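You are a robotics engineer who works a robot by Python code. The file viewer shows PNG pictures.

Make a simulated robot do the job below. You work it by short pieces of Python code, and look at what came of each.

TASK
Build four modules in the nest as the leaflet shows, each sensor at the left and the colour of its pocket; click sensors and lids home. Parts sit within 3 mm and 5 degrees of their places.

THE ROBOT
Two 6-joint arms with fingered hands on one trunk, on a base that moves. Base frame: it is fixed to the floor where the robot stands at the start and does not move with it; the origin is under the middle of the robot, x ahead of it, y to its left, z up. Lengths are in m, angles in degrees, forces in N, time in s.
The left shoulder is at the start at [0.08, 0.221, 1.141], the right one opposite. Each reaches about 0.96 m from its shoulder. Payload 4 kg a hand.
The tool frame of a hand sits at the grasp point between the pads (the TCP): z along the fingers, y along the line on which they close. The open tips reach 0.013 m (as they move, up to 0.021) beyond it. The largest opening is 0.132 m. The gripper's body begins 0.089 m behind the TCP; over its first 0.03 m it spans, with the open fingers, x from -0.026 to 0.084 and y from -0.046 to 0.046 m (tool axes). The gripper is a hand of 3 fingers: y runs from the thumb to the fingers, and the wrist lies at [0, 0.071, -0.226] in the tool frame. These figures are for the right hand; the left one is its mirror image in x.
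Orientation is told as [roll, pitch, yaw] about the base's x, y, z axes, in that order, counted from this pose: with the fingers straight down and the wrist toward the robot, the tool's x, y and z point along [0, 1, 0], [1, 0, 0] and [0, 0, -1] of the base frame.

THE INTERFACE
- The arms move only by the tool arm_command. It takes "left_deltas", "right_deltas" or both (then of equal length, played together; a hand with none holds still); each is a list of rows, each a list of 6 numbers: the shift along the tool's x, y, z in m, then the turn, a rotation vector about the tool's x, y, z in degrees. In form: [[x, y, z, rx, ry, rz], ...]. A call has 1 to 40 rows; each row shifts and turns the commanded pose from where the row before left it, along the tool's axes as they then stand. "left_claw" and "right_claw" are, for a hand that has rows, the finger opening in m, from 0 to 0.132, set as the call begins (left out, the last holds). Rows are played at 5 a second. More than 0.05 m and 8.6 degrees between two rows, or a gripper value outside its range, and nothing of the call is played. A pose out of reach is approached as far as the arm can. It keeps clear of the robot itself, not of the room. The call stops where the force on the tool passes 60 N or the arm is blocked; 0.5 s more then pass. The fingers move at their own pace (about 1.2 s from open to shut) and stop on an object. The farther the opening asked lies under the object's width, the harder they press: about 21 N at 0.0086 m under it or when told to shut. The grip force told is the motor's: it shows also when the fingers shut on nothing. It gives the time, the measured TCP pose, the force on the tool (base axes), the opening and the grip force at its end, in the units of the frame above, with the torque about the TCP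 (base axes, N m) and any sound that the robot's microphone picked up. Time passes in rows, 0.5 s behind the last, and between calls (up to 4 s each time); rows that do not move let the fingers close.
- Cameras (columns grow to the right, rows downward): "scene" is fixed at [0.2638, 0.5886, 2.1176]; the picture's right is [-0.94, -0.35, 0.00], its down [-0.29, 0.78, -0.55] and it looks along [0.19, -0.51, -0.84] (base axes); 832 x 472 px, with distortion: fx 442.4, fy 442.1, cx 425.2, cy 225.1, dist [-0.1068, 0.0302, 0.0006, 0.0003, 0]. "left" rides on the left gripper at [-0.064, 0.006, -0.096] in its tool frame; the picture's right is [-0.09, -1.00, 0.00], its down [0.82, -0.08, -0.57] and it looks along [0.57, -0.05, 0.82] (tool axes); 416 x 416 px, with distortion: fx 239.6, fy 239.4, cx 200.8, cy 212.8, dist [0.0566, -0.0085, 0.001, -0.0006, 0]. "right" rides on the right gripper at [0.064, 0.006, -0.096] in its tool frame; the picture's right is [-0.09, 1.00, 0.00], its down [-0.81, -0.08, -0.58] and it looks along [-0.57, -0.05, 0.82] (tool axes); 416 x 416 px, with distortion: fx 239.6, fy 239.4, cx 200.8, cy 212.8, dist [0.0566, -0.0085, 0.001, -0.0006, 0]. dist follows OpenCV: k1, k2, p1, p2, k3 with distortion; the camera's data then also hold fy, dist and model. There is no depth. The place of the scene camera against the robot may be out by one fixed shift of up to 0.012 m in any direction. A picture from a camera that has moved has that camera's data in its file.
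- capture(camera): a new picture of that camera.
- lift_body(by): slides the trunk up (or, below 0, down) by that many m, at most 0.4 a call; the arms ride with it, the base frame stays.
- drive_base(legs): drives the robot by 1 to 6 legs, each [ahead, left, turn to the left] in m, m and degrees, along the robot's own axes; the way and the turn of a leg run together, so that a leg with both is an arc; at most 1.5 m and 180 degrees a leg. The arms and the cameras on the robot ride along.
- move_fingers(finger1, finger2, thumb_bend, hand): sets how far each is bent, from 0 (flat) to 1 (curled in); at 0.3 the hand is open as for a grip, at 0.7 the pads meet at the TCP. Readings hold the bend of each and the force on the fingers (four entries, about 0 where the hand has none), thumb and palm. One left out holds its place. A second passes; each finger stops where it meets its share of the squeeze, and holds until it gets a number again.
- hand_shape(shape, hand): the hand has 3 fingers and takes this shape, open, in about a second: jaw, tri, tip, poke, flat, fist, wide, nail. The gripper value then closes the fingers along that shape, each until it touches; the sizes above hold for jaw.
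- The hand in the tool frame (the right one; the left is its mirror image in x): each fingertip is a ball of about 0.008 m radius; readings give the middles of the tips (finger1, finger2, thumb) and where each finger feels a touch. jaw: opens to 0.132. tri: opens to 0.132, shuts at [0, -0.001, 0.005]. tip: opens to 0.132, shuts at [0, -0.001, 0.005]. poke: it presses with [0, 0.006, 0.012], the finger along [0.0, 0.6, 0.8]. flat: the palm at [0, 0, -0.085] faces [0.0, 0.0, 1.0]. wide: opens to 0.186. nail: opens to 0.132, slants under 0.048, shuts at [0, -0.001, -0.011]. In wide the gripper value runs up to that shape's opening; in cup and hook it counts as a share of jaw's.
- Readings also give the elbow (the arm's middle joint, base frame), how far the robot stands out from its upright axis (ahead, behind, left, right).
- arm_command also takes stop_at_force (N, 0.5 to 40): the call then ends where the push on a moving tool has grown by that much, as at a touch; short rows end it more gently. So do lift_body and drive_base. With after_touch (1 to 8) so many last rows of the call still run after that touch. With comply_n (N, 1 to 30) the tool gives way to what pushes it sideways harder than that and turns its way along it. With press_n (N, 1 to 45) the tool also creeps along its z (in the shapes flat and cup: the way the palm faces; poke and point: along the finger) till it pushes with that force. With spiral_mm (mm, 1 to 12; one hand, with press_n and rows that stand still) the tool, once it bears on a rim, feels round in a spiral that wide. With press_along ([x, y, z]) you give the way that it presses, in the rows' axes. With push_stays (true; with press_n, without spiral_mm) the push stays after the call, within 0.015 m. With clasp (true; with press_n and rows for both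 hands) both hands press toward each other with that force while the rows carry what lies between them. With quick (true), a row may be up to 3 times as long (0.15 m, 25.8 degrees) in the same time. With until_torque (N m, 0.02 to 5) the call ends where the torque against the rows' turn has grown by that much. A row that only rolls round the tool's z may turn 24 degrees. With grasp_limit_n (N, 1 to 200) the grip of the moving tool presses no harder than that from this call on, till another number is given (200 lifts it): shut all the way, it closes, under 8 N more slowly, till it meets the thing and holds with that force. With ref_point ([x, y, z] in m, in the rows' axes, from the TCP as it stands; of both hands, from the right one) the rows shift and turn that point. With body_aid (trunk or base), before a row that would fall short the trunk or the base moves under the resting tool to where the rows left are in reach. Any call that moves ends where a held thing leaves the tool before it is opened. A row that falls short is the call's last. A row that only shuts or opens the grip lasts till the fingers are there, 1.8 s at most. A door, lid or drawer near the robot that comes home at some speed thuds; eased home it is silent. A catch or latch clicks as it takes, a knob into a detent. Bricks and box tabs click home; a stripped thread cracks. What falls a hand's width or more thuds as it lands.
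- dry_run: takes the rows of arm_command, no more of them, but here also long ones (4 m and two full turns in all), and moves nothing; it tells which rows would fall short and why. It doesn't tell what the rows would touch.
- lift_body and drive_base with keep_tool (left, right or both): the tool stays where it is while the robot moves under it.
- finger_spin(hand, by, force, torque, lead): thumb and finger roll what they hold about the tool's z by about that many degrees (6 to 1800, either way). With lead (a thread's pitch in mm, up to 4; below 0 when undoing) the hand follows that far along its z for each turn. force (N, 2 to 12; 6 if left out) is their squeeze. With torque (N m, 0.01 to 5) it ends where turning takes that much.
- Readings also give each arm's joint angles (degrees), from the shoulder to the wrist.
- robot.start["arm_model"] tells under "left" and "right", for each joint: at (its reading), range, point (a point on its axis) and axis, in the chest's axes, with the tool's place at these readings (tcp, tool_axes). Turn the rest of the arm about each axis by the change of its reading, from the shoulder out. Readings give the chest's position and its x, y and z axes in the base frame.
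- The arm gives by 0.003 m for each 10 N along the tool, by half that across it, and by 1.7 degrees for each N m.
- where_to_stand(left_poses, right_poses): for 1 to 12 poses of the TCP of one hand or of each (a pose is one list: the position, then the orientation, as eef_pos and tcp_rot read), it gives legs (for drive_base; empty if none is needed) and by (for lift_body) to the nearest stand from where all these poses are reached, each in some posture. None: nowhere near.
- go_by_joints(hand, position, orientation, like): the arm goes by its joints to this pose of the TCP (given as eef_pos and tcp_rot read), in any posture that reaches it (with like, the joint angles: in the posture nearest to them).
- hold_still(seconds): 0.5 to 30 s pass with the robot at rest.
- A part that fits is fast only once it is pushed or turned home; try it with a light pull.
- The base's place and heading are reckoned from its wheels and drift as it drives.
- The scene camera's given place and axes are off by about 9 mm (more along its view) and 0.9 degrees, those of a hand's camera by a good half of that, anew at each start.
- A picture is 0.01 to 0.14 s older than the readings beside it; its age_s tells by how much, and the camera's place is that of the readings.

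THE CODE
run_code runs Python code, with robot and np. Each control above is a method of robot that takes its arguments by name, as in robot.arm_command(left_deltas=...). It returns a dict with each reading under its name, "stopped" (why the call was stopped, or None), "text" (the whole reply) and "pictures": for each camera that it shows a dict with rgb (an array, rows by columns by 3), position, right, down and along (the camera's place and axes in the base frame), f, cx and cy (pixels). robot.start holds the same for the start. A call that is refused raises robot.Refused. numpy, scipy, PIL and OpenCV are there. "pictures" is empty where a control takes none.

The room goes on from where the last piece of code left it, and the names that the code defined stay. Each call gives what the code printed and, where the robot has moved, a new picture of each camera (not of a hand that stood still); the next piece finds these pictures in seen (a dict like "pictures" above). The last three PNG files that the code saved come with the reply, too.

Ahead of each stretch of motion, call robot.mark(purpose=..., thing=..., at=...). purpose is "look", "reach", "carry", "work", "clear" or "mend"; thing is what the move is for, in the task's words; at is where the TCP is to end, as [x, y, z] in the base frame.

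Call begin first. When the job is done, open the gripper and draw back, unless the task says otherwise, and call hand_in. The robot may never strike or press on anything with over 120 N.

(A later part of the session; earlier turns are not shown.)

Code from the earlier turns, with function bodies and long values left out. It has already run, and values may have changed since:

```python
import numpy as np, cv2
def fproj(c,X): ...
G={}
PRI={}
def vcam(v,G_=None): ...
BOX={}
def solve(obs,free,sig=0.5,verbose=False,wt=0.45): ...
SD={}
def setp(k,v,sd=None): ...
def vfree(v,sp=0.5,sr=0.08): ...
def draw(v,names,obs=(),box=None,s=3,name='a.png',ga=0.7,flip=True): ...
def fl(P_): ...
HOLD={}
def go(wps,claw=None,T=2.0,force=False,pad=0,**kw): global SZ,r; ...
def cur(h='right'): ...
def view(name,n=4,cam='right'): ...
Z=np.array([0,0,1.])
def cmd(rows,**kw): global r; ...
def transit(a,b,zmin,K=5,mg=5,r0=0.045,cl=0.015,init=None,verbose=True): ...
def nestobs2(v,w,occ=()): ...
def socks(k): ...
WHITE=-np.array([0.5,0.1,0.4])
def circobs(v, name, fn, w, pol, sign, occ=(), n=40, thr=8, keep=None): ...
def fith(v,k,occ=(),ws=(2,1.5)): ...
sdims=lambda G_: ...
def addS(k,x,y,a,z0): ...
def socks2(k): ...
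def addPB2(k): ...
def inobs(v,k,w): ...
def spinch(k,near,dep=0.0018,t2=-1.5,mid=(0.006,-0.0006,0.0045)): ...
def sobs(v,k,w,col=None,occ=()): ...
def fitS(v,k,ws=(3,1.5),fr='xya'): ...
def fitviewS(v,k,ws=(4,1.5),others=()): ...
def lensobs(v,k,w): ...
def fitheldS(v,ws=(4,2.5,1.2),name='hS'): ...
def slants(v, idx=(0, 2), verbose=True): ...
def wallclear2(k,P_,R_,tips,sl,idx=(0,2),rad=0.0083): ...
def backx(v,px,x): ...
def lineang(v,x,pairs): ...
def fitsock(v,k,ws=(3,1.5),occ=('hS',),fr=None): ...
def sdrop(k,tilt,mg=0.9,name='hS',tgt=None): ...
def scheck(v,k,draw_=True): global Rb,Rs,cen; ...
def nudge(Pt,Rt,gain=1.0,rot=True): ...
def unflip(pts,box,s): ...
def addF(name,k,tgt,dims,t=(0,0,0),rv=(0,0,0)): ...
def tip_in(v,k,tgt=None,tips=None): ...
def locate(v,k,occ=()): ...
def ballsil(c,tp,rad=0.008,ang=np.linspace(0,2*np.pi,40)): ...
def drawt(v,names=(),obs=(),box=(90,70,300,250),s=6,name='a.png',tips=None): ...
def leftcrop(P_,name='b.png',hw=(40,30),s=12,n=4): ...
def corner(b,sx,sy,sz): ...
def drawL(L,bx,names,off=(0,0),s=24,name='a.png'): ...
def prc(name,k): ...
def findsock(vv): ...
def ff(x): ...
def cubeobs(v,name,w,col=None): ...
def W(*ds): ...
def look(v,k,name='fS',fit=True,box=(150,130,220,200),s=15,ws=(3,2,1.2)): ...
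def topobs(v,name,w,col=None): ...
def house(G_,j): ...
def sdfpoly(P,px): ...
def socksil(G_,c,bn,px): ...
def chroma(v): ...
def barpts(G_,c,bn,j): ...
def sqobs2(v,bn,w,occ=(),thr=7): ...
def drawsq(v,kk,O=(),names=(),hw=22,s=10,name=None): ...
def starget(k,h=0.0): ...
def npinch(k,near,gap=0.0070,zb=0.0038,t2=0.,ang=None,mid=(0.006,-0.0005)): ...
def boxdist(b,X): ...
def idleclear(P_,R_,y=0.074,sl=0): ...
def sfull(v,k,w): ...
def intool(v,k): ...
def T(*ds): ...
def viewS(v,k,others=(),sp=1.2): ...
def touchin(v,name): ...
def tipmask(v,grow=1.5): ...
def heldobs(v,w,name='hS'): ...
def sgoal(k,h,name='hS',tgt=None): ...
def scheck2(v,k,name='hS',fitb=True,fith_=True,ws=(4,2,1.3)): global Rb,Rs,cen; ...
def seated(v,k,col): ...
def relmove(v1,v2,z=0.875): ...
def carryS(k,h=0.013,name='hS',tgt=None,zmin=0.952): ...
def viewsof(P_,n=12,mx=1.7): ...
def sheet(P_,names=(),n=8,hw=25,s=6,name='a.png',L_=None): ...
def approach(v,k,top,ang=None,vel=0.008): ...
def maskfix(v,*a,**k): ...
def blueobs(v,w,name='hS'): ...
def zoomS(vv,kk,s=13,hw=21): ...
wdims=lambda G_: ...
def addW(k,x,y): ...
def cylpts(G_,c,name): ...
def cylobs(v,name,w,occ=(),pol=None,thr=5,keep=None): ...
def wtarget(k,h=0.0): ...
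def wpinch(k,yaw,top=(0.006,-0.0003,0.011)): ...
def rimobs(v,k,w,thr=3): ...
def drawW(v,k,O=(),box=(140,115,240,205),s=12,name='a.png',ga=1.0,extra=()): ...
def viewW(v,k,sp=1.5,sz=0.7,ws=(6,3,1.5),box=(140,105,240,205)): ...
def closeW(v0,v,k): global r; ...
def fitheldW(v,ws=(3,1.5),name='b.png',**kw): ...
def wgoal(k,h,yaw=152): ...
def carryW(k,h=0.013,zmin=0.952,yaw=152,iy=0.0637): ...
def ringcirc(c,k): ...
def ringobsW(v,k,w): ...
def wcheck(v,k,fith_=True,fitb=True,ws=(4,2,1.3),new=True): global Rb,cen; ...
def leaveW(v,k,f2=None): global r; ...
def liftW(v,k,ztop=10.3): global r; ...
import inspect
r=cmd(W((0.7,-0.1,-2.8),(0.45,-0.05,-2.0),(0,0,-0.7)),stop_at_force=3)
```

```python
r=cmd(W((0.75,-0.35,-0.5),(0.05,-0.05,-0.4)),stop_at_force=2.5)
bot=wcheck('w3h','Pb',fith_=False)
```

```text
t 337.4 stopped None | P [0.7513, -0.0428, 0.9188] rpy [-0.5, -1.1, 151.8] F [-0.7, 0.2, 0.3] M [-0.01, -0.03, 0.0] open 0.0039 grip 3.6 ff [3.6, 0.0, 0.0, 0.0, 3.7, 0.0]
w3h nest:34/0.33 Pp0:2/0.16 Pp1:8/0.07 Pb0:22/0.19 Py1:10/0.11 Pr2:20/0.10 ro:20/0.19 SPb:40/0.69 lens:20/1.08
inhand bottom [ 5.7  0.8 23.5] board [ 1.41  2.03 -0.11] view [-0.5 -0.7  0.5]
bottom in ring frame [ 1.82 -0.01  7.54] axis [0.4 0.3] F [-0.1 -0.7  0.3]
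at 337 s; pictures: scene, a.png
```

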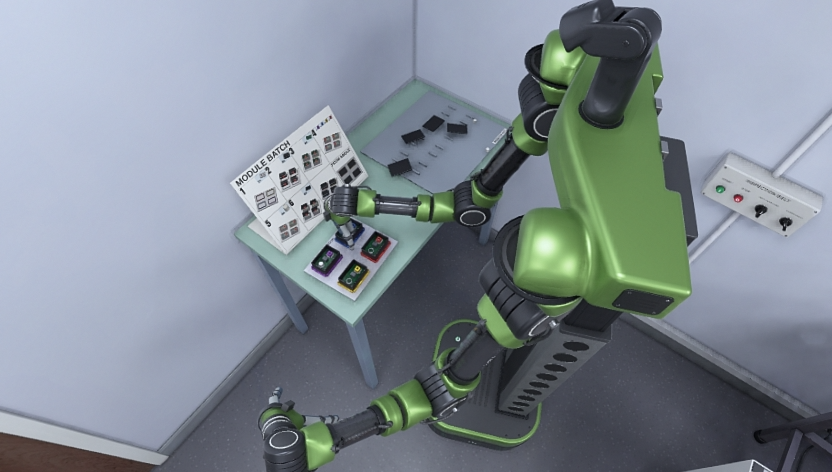

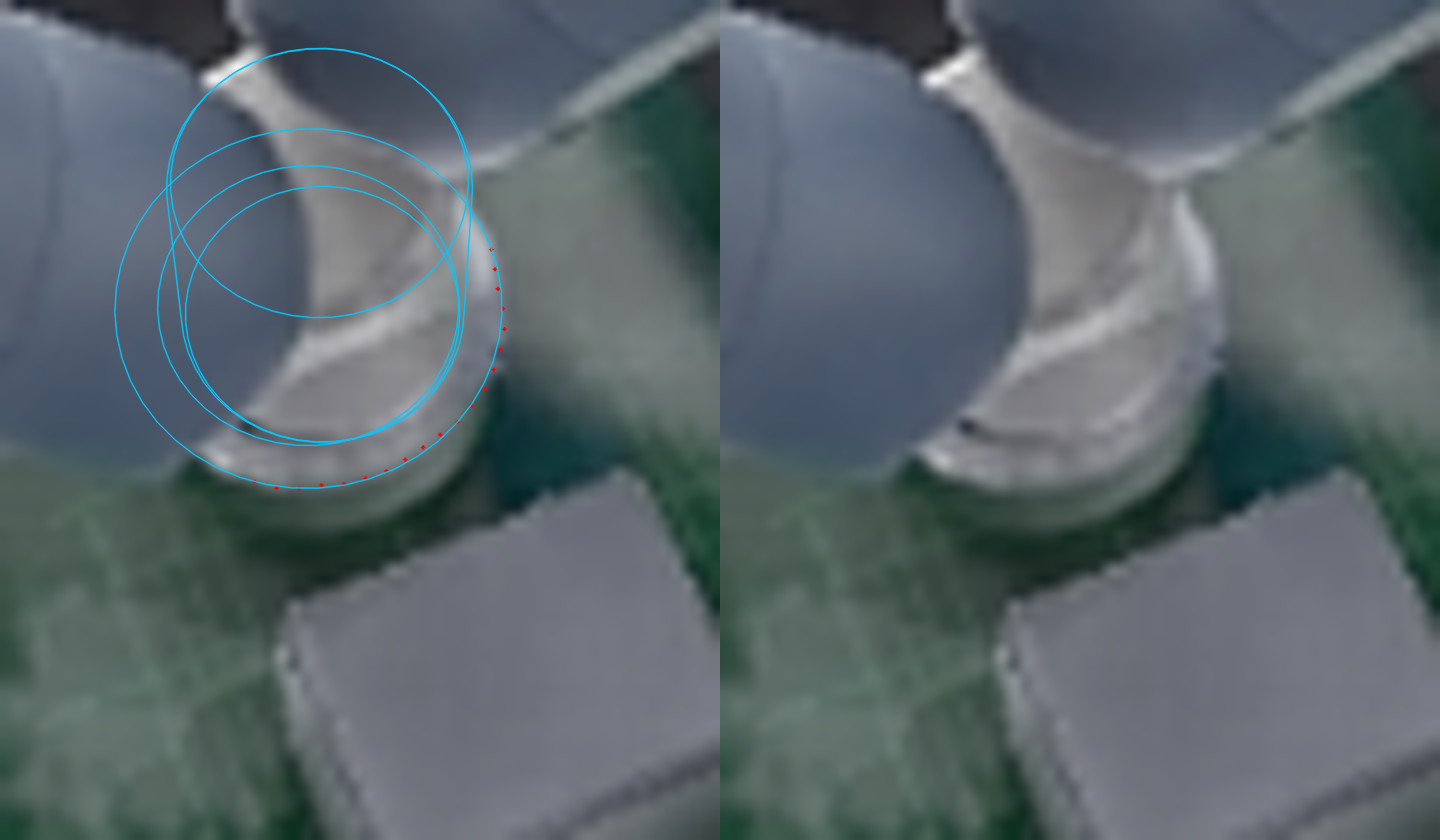

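```python
r=cmd(W((-0.55,0,-0.5),(-0.05,0,-0.4)),stop_at_force=2.5)
bot=wcheck('w3i','Pb',fith_=False)
```

```text
t 338.2 stopped None | P [0.7514, -0.0426, 0.9184] rpy [-0.5, -1.1, 151.8] F [-0.2, 0.1, 0.3] M [0.0, 0.04, -0.01] open 0.0039 grip 3.2 ff [3.6, 0.0, 0.1, 0.0, 3.4, 0.0]
w3i nest:34/0.50 Pp0:1/0.14 Pp1:8/0.02 Pb0:22/0.19 Py1:10/0.07 Pr2:20/0.07 ro:19/0.19 SPb:40/0.63 lens:20/1.03
inhand bottom [ 5.7  0.8 23.5] board [ 1.51  2.05 -0.12] view [-0.5 -0.9  0.5]
bottom in ring frame [1.69 0.08 7.19] axis [0.4 0.3] F [-0.1 -0.2  0.3]
at 338 s; pictures: scene, a.png
```

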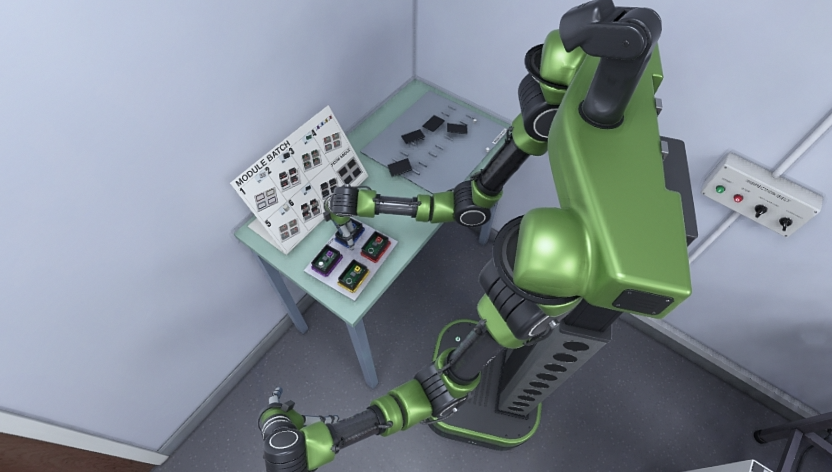

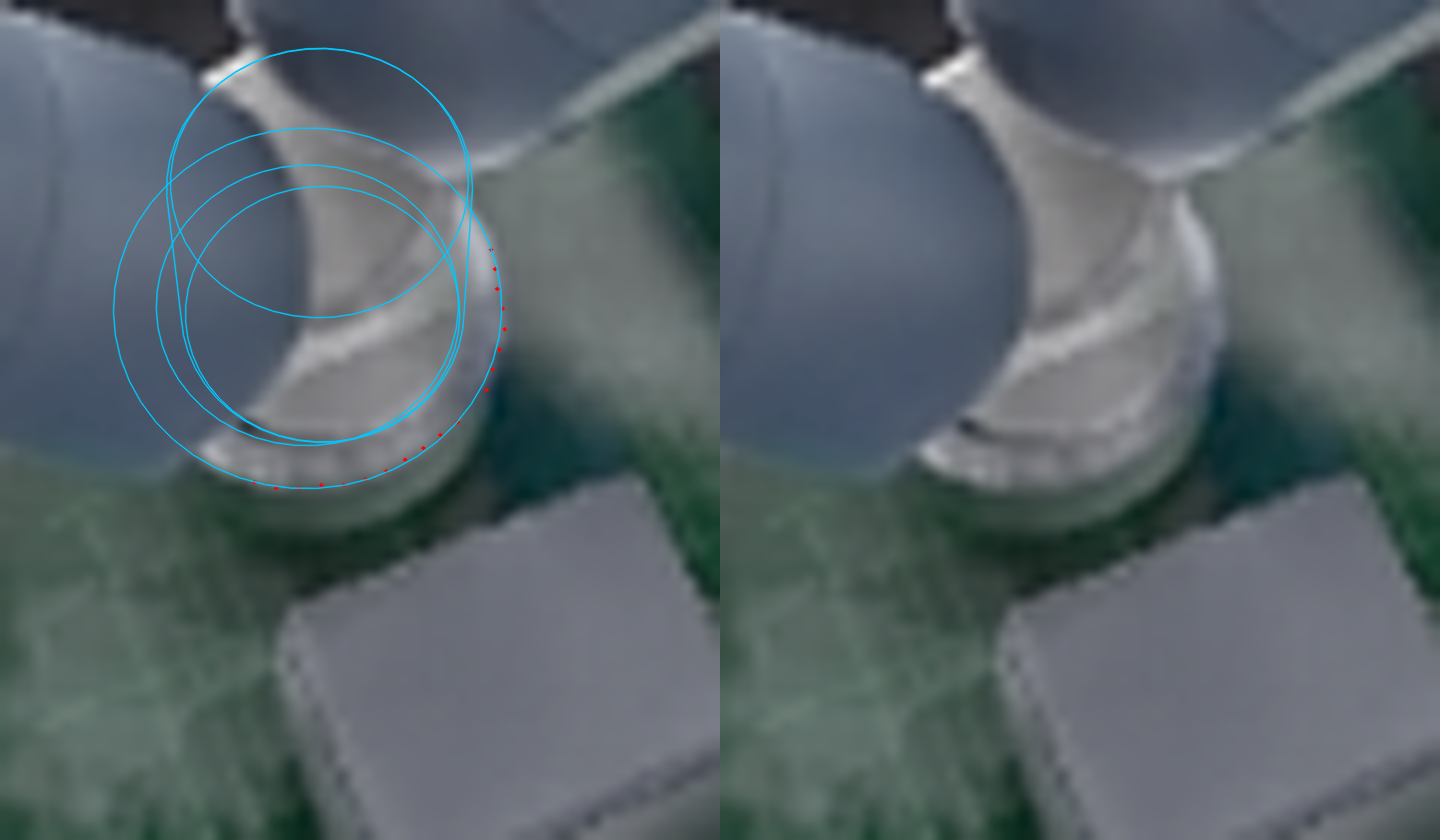

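```python
r=cmd(W((-0.7,-0.05,-0.1),(-0.05,0,-0.1)),stop_at_force=2.5)
bot=wcheck('w3j','Pb',fith_=False)
```

```text
t 339.0 stopped None | P [0.7513, -0.0417, 0.919] rpy [-0.5, -1.1, 151.8] F [-0.7, -0.9, -0.3] M [0.01, -0.02, -0.03] open 0.0039 grip 3.8 ff [3.6, 0.1, 0.1, 0.0, 3.6, 0.0]
w3j nest:34/0.35 Pp0:3/0.16 Pp1:9/0.13 Pb0:22/0.09 Py1:10/0.05 Pr2:20/0.08 ro:22/0.12 ri:6/0.08 SPb:39/0.87 lens:18/0.74
inhand bottom [ 5.7  0.8 23.5] board [ 1.54  1.98 -0.09] view [-0.2 -1.1 -0.3]
bottom in ring frame [ 0.37 -0.23  6.54] axis [0.4 0.3] F [ 1.  -0.5 -0.3]
at 339 s; pictures: scene, a.png
```

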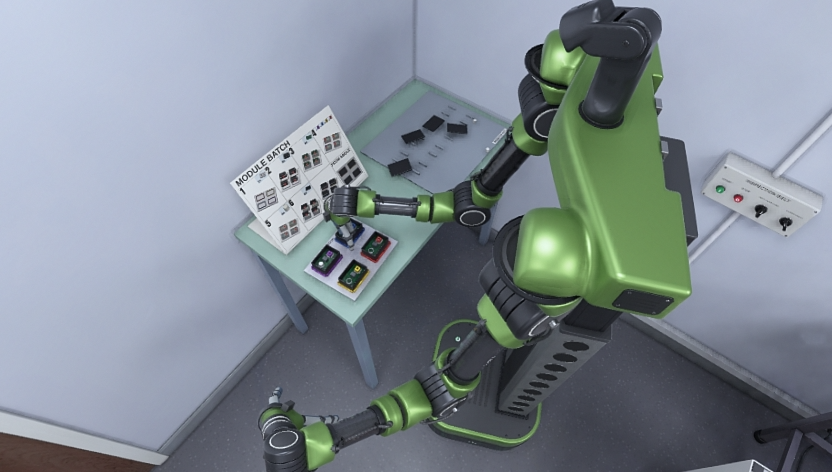

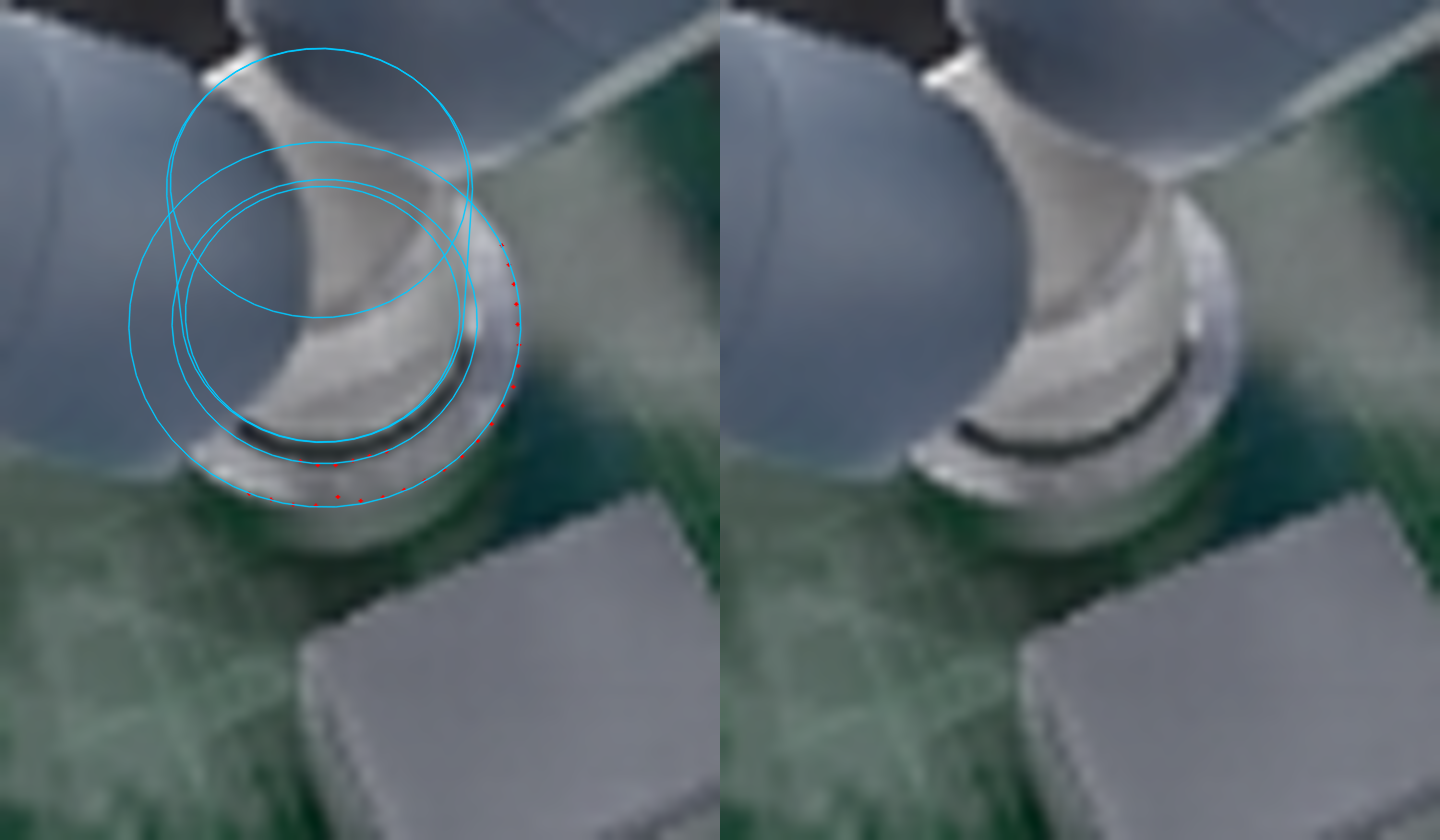

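```python
r=cmd(W(*[(0,0,-0.7)]*2+[(0,0,-1.0)]*3+[(0,0,-0.6)]*4),stop_at_force=2.5)
bot=wcheck('w3k','Pb',fith_=False); print(r['right_bend'],r.get('right_touch'))
```

```text
t 341.1 stopped None | P [0.752, -0.0414, 0.9129] rpy [-0.5, -1.1, 151.8] F [0.9, 0.1, 0.9] M [0.01, -0.02, 0.01] open 0.0039 grip 3.5 ff [3.6, 0.1, 0.1, 0.0, 3.7, 0.1]
w3k nest:27/0.62 Pp0:3/0.33 Pp1:9/0.17 Pb0:21/0.24 Py1:10/0.14 Pr2:20/0.11 ro:14/0.20 SPb:45/0.79 lens:21/0.80
inhand bottom [ 5.7  0.8 23.5] board [ 1.16  2.06 -0.12] view [-1.  -1.   0.2]
bottom in ring frame [ 0.28 -0.57  1.63] axis [0.4 0.3] F [-0.3  0.9  0.9]
[0.69, 0.36, 0.74] [[0.0072, 0.0081, 0.0131], None, [0.0049, -0.004, 0.0124]]
at 341 s; pictures: scene, right, a.png
```

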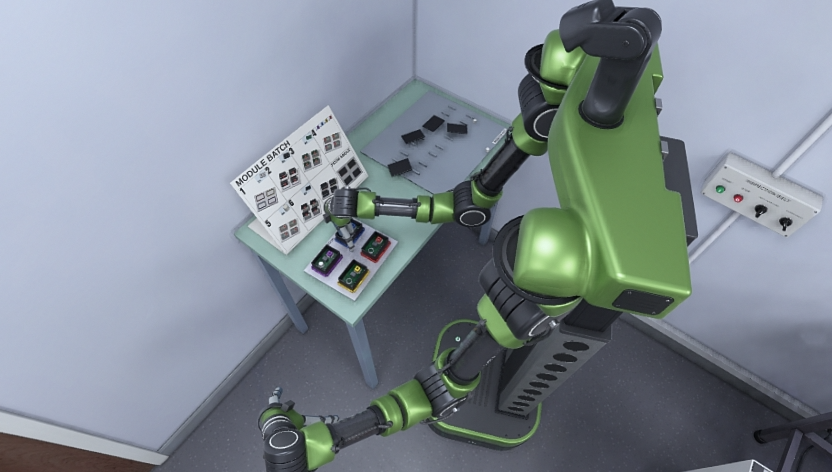

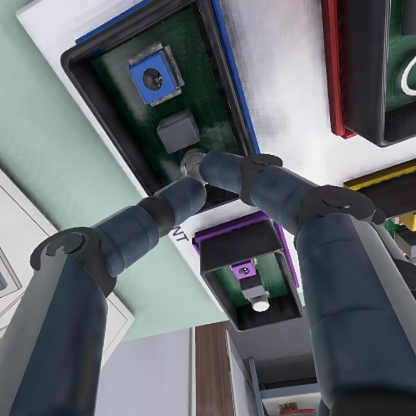

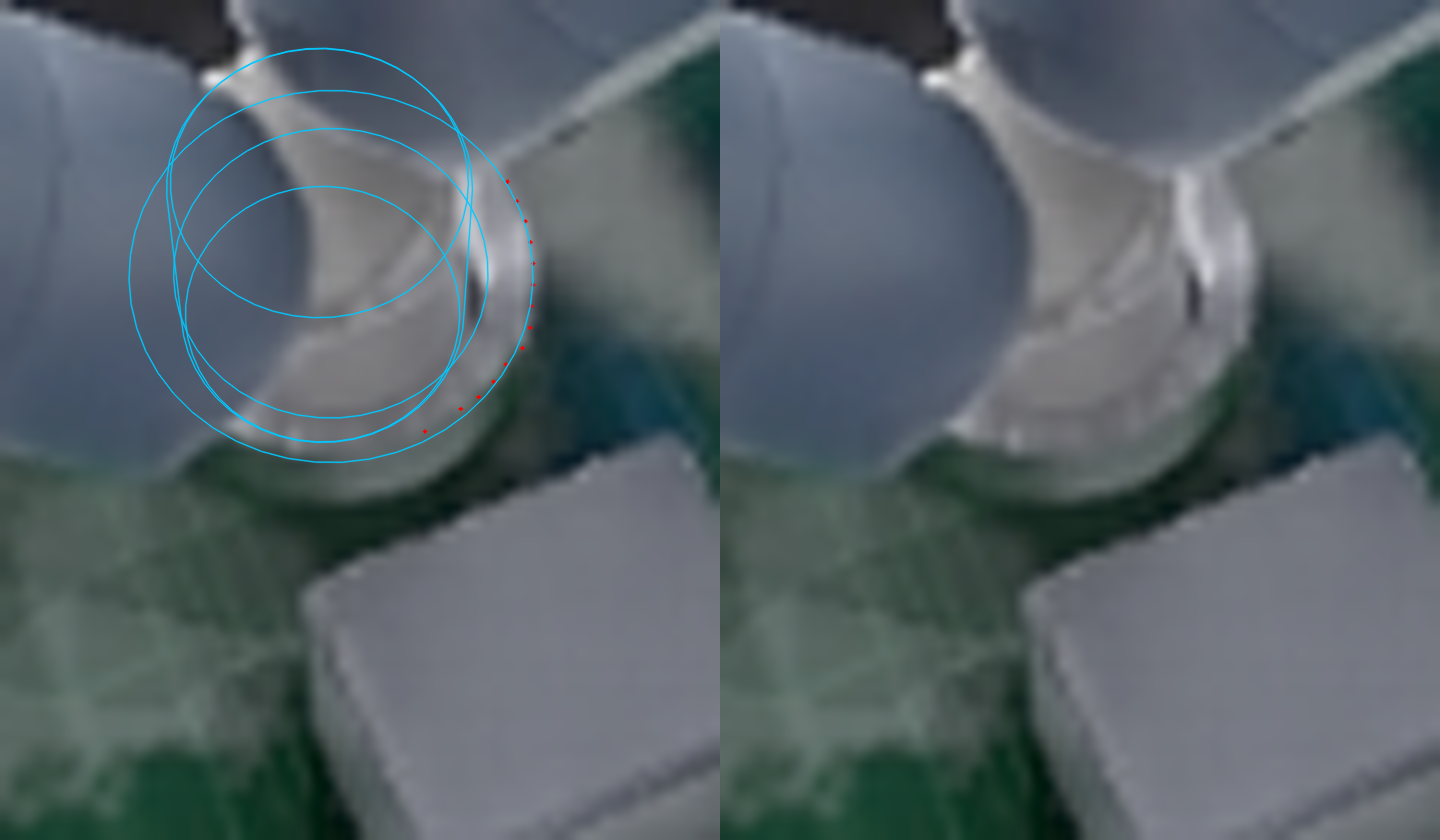

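```python
r=cmd(W(*[(0,0,-0.4)]*3),stop_at_force=2.0)
bot=wcheck('w3l','Pb',fith_=False); print(r['right_bend'],r.get('right_touch'))
```

```text
t 342.2 stopped stopped in row 3 (right hand): the force on the tool changed by as much as was asked; the commanded pose now lies on the row's line, as far along as the tool got | P [0.751, -0.0418, 0.9127] rpy [-0.4, -1.1, 151.8] F [0.9, 0.4, -0.7] M [0.01, 0.0, 0.0] open 0.0036 grip 4.0 ff [3.8, 0.0, 0.0, 0.0, 3.7, 0.1]
   > stopped in row 3 (right hand): the force on the tool changed by as much as was asked; the commanded pose now lies on the row's line, as far along as the tool got
w3l nest:31/0.66 Pp0:1/0.32 Pp1:9/0.07 Pb0:21/0.46 Py1:10/0.08 Pr2:20/0.11 ro:14/0.24 SPb:44/0.40 lens:21/0.63
inhand bottom [ 5.7  0.8 23.5] board [ 1.15  2.21 -0.19] view [ 0.4 -0.4  0.4]
bottom in ring frame [ 0.53 -0.05  1.55] axis [0.3 0.4] F [-0.5  0.8 -0.7]
[0.69, 0.36, 0.74] [[0.0071, 0.0082, 0.0125], None, [0.0049, -0.0039, 0.0123]]
at 342 s; pictures: scene, a.png
```

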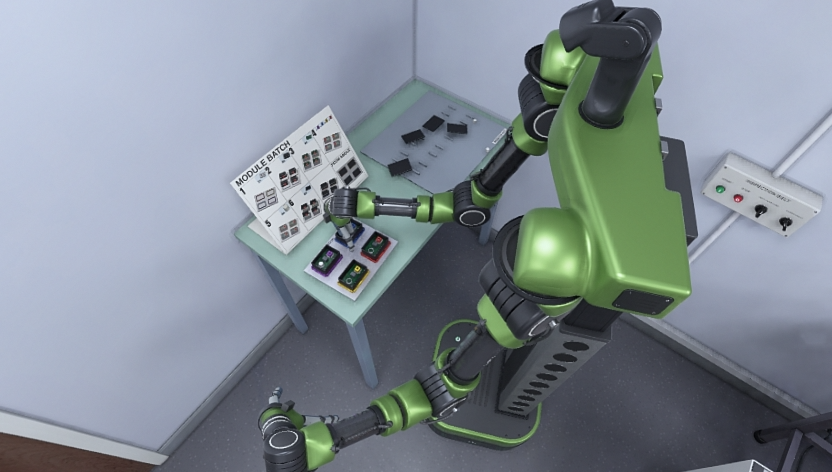

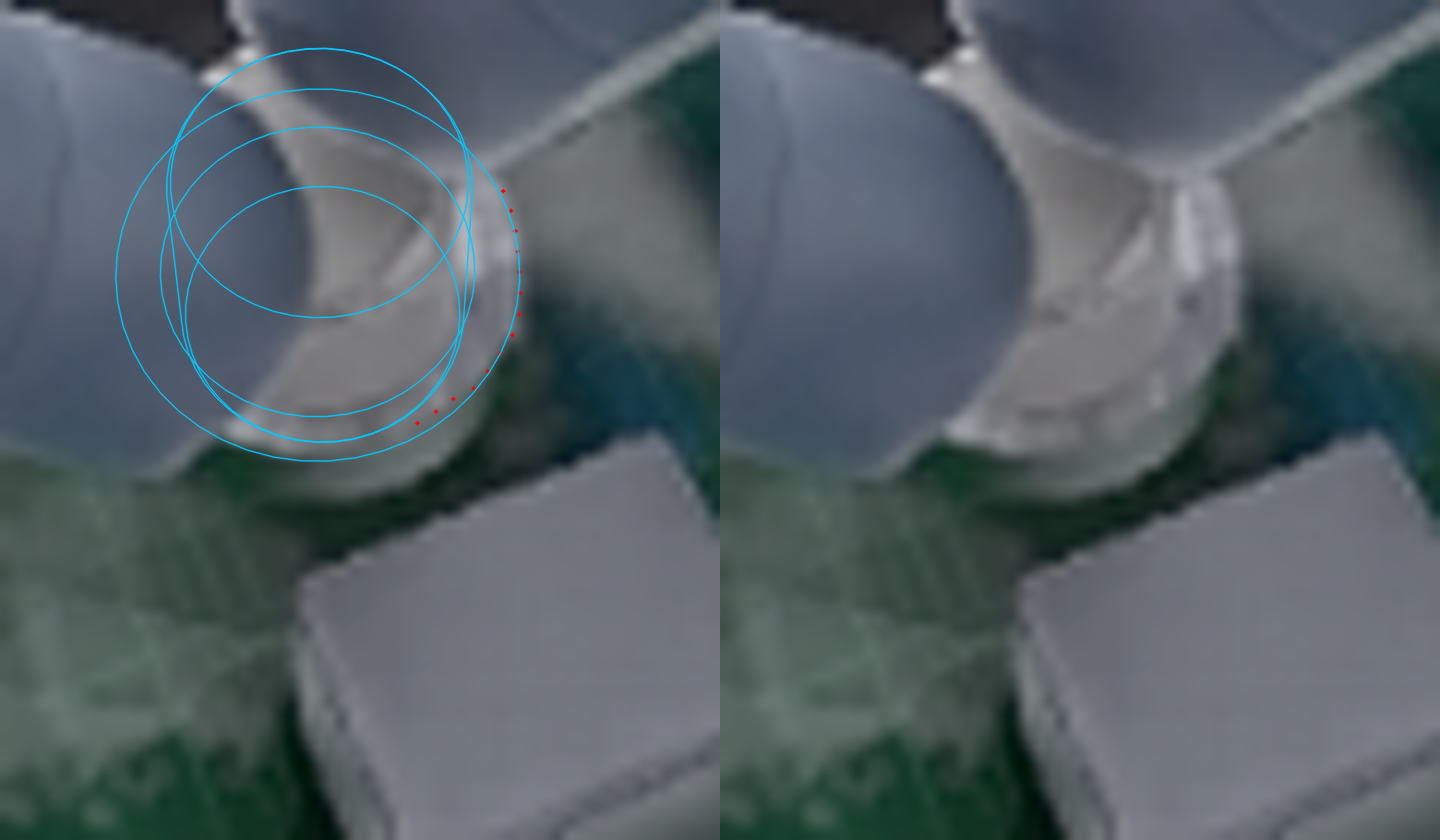

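```python
leaveW('w3m','Pb')
```

```text
t 343.2 stopped None | P [0.7506, -0.0416, 0.913] rpy [-0.5, -1.1, 151.8] F [-1.1, 0.7, 0.3] M [0.0, 0.01, -0.02] open 0.011 grip 0.8 ff [0.2, 0.0, 0.0, 0.0, 1.1, 0.0]
[0.68, 0.36, 0.68] [[0.0119, 0.0119, 0.0047], [-0.0115, 0.0637, 0.0047], [0.0004, -0.012, 0.0042]] [None, None, [-0.0017, -0.0217, 0.0042]]
t 344.5 stopped None | P [0.7514, -0.0419, 0.942] rpy [-0.5, -1.1, 151.8] F [1.6, 0.1, -0.6] M [-0.01, 0.0, -0.03] open 0.01 grip 0.1 ff [0.0, 0.0, 0.0, 0.0, 0.0, 0.0]
at 344 s; pictures: scene, right, a.png
```

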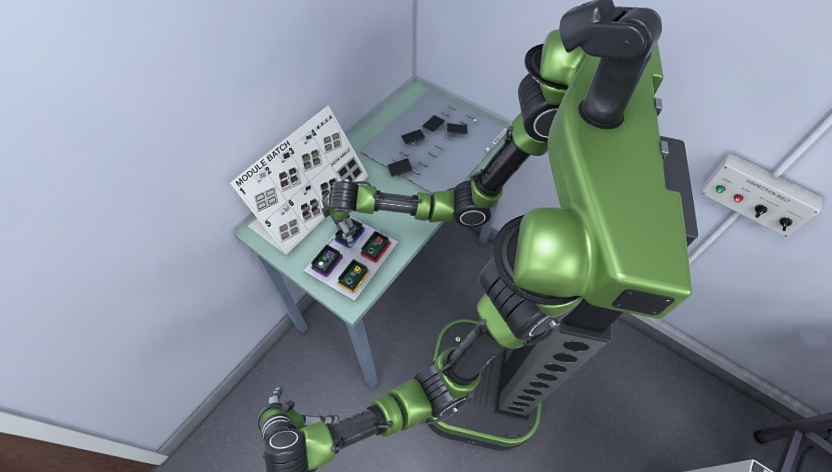

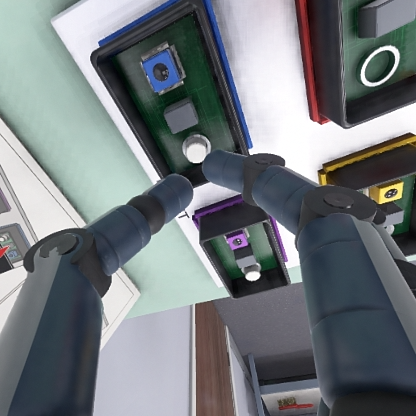

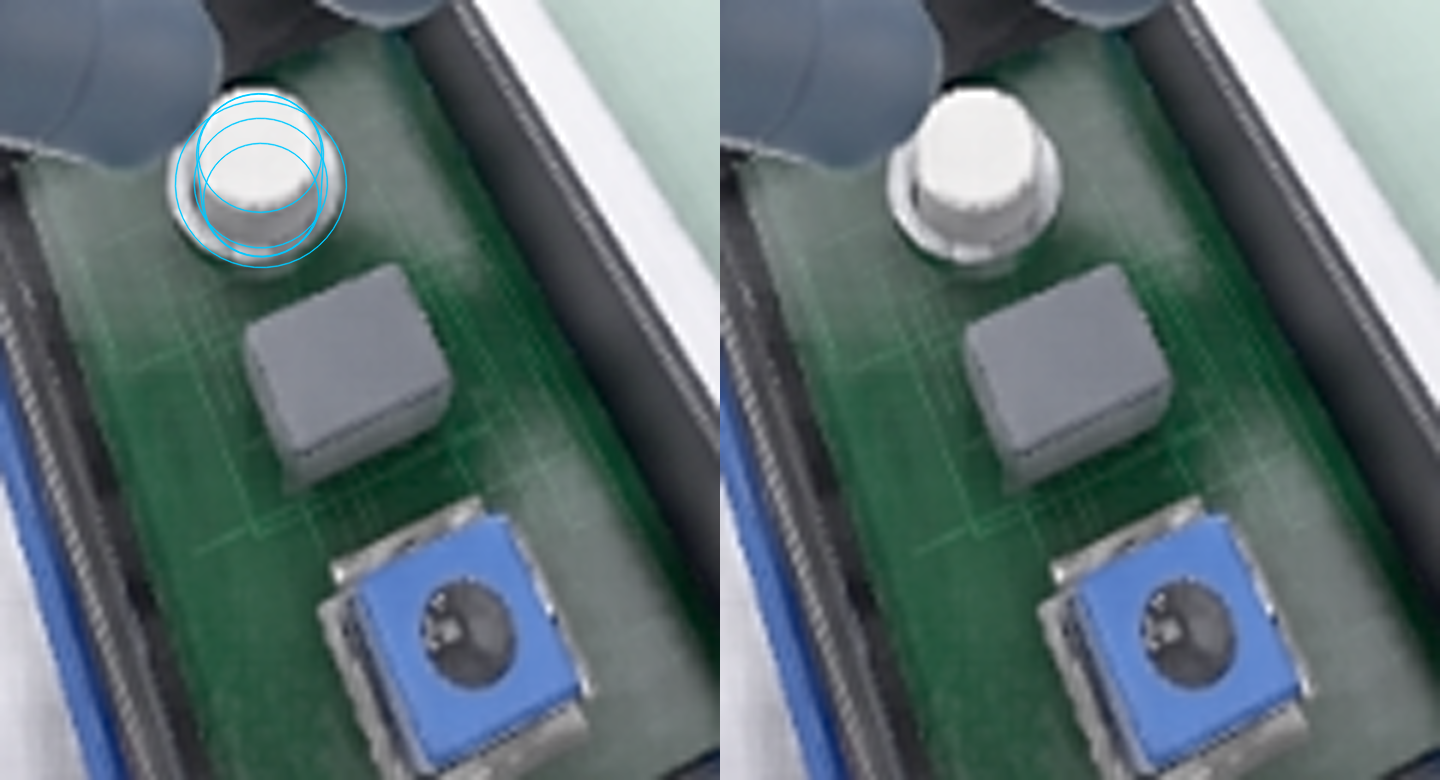

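```python
def refitB(v,k):
    ks=vfree(v); old=[G['B'+k+n] for n in 'uva']
    for w in (2.5,1.5,1.3):
        inobs(v,k,w); O2=nestobs2(v,w); c=vcam(v); bn='B'+k
        def mk(key):
            def fn(G_,c): b=BOX[bn](G_,c); return b[0]+b[1]@np.array([G_['ox'],0,G_['bT']/2+G_['oh']]),b[1],G_[key]
            return fn
        Pc=fproj(c,cylpts(G,c,'W'+k)) if 'W'+k in BOX else None
        keep=(lambda X,c:(sdfpoly(Pc,fproj(c,X))>1.5)) if Pc is not None else None
        Or=[circobs(v,'ro',mk('oo'),w,WHITE,1,['wall%d'%j for j in range(4)],n=56,keep=keep,thr=6)]
        Os=topobs(v,'S'+k,w,{'Pp':'Sp','Pb':'Sb','Py':'Sy','Pr':'Sr'}[k]) if 'S'+k in BOX else []
        solve(O2+Or+Os,ks+[bn+n for n in 'uva'],verbose=w<1.4)
    print('board',np.round(old,2),'->',np.round([G['B'+k+n] for n in 'uva'],2),np.round([SD['B'+k+n] for n in 'uva'],2))
    return O2+Or+Os
O=refitB('w3m','Pb'); O+=fith('w3m','Pb')
draw('w3m',['HPb','BPb','SPb'],O,box=(130,160,340,416),s=4,name='a.png')
print(PRI['BPbu'],PRI['BPbv'],PRI['BPba']); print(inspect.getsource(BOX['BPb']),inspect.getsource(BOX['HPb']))
```

```text
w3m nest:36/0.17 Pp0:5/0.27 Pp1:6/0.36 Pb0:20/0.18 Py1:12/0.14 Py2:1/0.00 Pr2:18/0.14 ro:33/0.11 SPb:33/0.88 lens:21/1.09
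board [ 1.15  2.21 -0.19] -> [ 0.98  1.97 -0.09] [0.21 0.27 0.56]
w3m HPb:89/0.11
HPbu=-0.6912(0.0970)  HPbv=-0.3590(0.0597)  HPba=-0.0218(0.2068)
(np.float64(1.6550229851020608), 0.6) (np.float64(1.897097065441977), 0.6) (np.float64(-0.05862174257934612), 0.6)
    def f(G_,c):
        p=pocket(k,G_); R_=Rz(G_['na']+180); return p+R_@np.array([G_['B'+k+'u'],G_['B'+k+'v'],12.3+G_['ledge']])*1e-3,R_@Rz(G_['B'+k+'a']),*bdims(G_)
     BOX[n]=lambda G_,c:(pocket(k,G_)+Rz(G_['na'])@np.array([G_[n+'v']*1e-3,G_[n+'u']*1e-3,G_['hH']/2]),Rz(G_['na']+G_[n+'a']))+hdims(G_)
at 344 s; pictures: a.png
```

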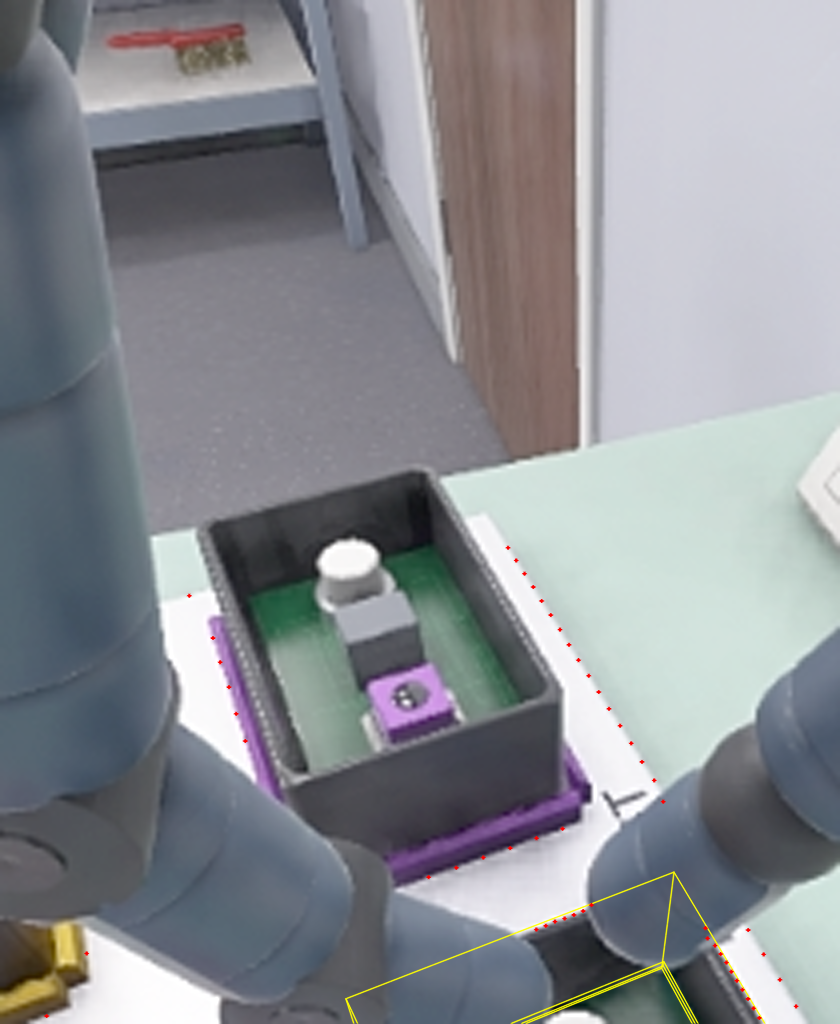

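```python
PS,RS=wpinch('W4',97); print(PS)
robot.mark(purpose='reach',thing='white cylinder',at=fl(PS))
go(transit(cur(),(PS+Z*0.04,RS),0.945,verbose=False)+[(PS+Z*0.017,RS,0.02)])
t=viewW('w4a','W4',sp=3,ws=(8,4,1.5))
```

```text
[ 0.42823179 -0.61158646  0.8933    ]
rows 19 margins [35 12 33 38 45 12 89] max step 6.9 room 0.116 q_end [  72    3    0   95  -13  -60 -159]
t 349.4 stopped None | P [0.4341, -0.6116, 0.9072] rpy [-0.1, -0.4, 97.2] F [-0.4, -0.2, 0.0] M [-0.03, -0.02, -0.02] open 0.01 grip 0.1 ff [0.0, 0.0, 0.1, 0.0, 0.0, 0.0]
   err mm/deg [ 5.9 -0.  -3.1] [ 0.41 -0.05  0.2 ]
w4a W4:48/0.15 rim:15/0.27
view [-1.3  1.8 -0.2] [0.3 0.1 0.6]
top in tool [11.1 -1.8 24.9]
at 349 s; pictures: scene, right, a.png
```

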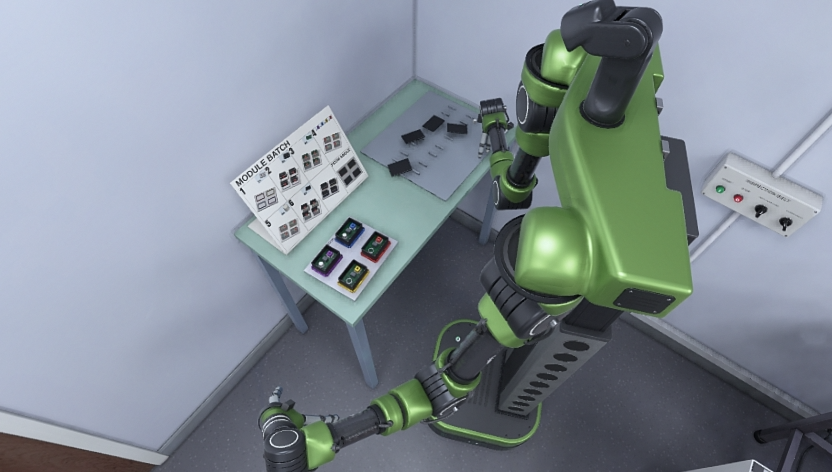

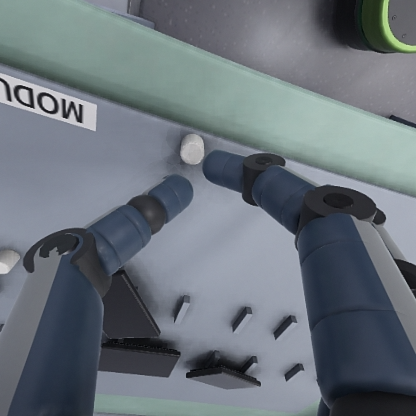

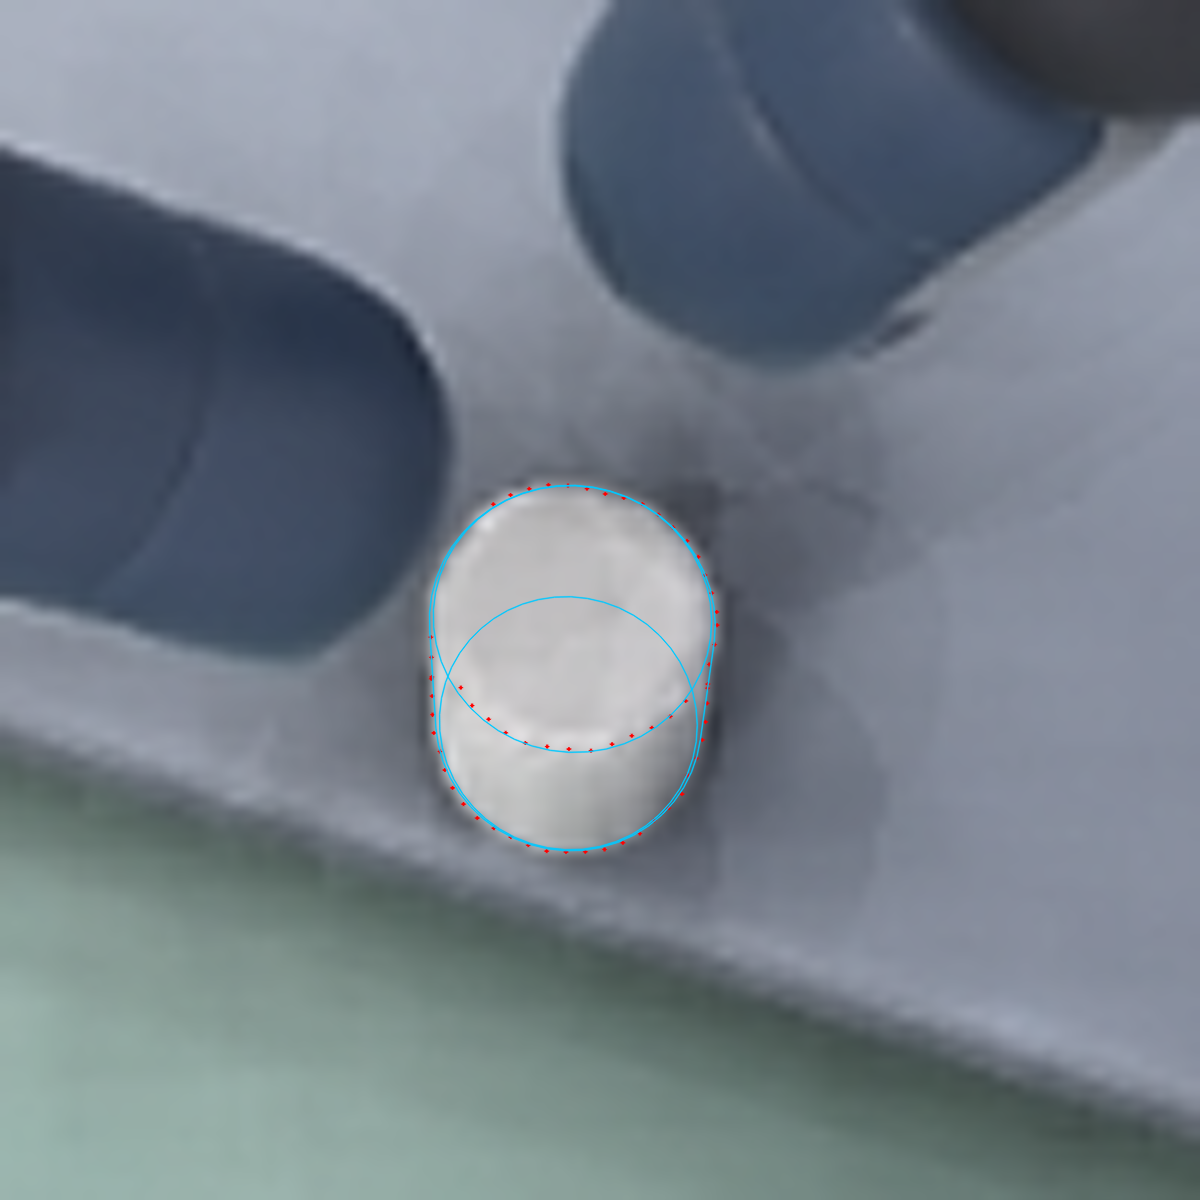

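```python
r=approach('w4a','W4',(6.6,0.1,12.6)); t=viewW('w4b','W4')
```

```text
move [ -4.2  -2.4 -12.3]
t 350.2 stopped None | P [0.43, -0.6133, 0.8975] rpy [-0.2, -0.3, 97.1] F [0.2, -0.1, -0.1] M [0.01, -0.03, 0.06] open 0.01 grip 0.0 ff [0.0, 0.0, 0.0, 0.0, 0.1, 0.0]
w4b W4:31/0.19 rim:9/0.28
view [-0.6  1.5 -0.2] [0.3 0.2 0.7]
top in tool [ 6.9 -0.  15.5]
at 350 s; pictures: scene, right, a.png
```

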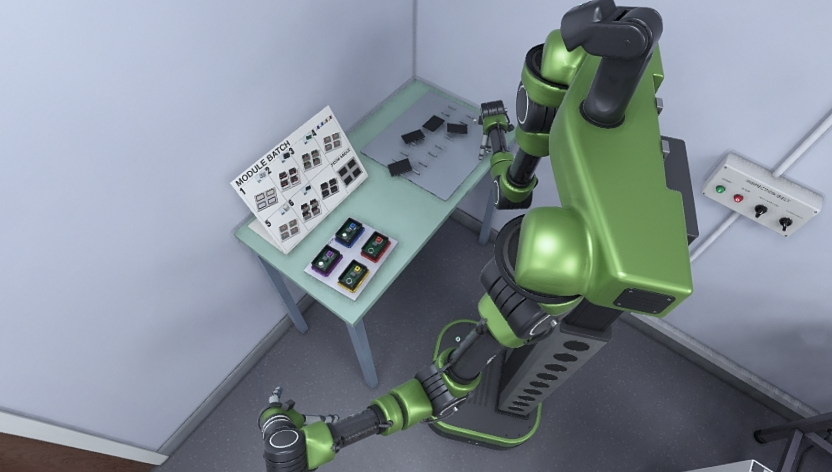

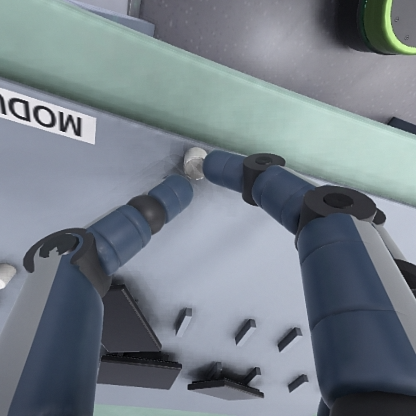

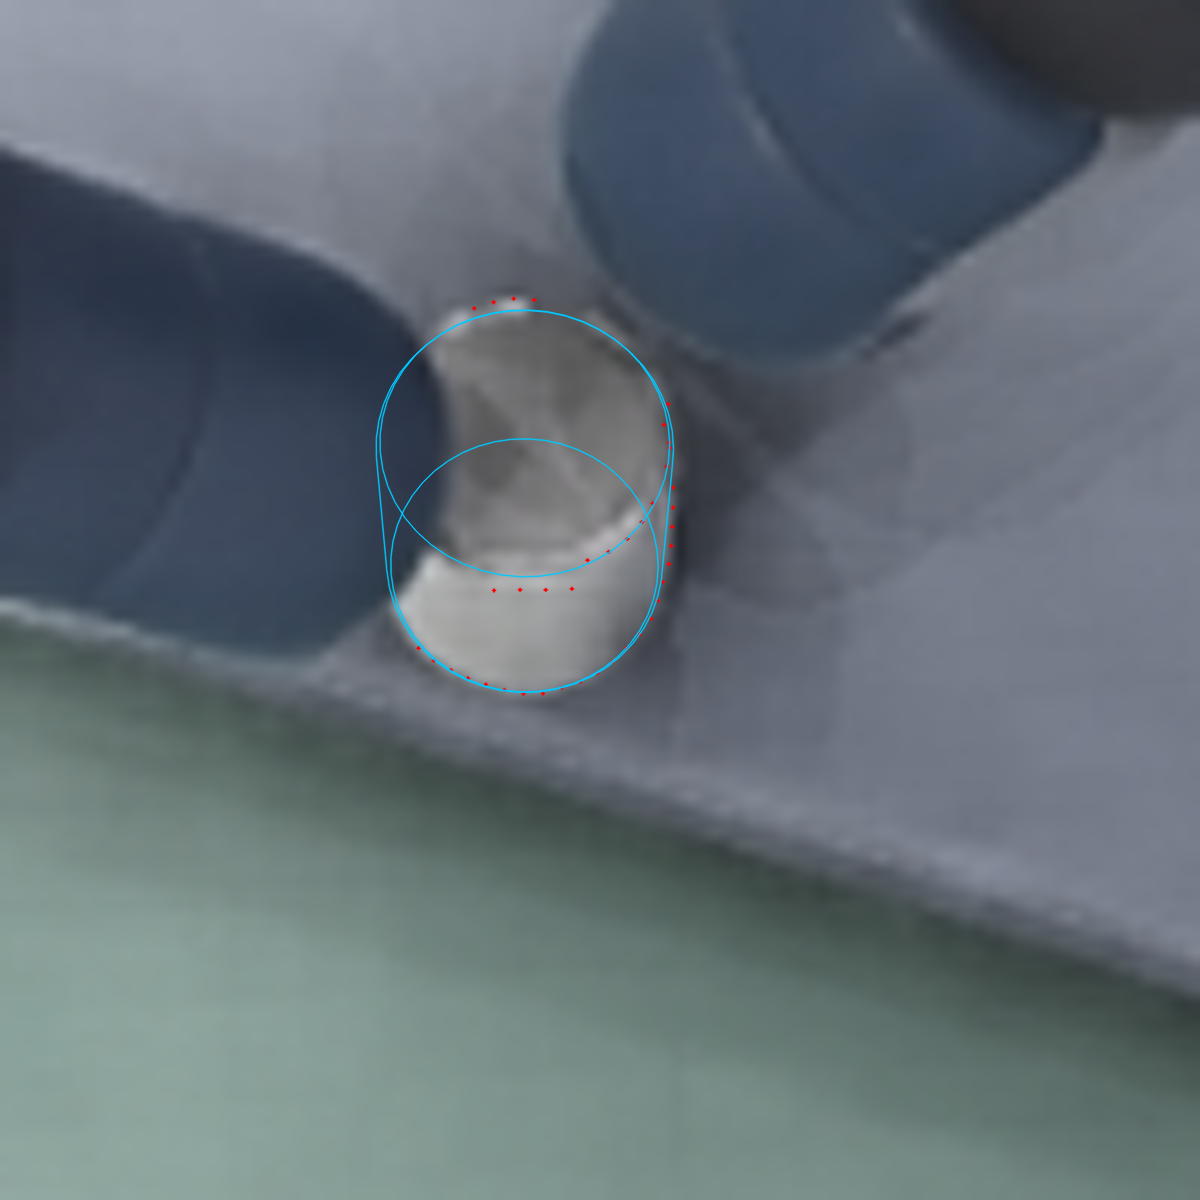

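```python
r=cmd(T((0.35,0,2.5),(0.15,0,1.4),(0,0,0.6)),stop_at_force=3); t=viewW('w4c','W4')
```

```text
t 351.4 stopped None | P [0.4275, -0.6135, 0.8934] rpy [0.0, -0.3, 97.3] F [0.2, -0.3, -0.3] M [0.01, -0.01, 0.0] open 0.0099 grip 0.1 ff [0.1, 0.1, 0.0, 0.0, 0.1, 0.1]
w4c W4:27/0.26 rim:8/0.39
view [-0.8  2.1 -0.4] [0.3 0.2 0.7]
top in tool [ 5.5 -0.3 10.6]
at 351 s; pictures: scene, right, a.png
```

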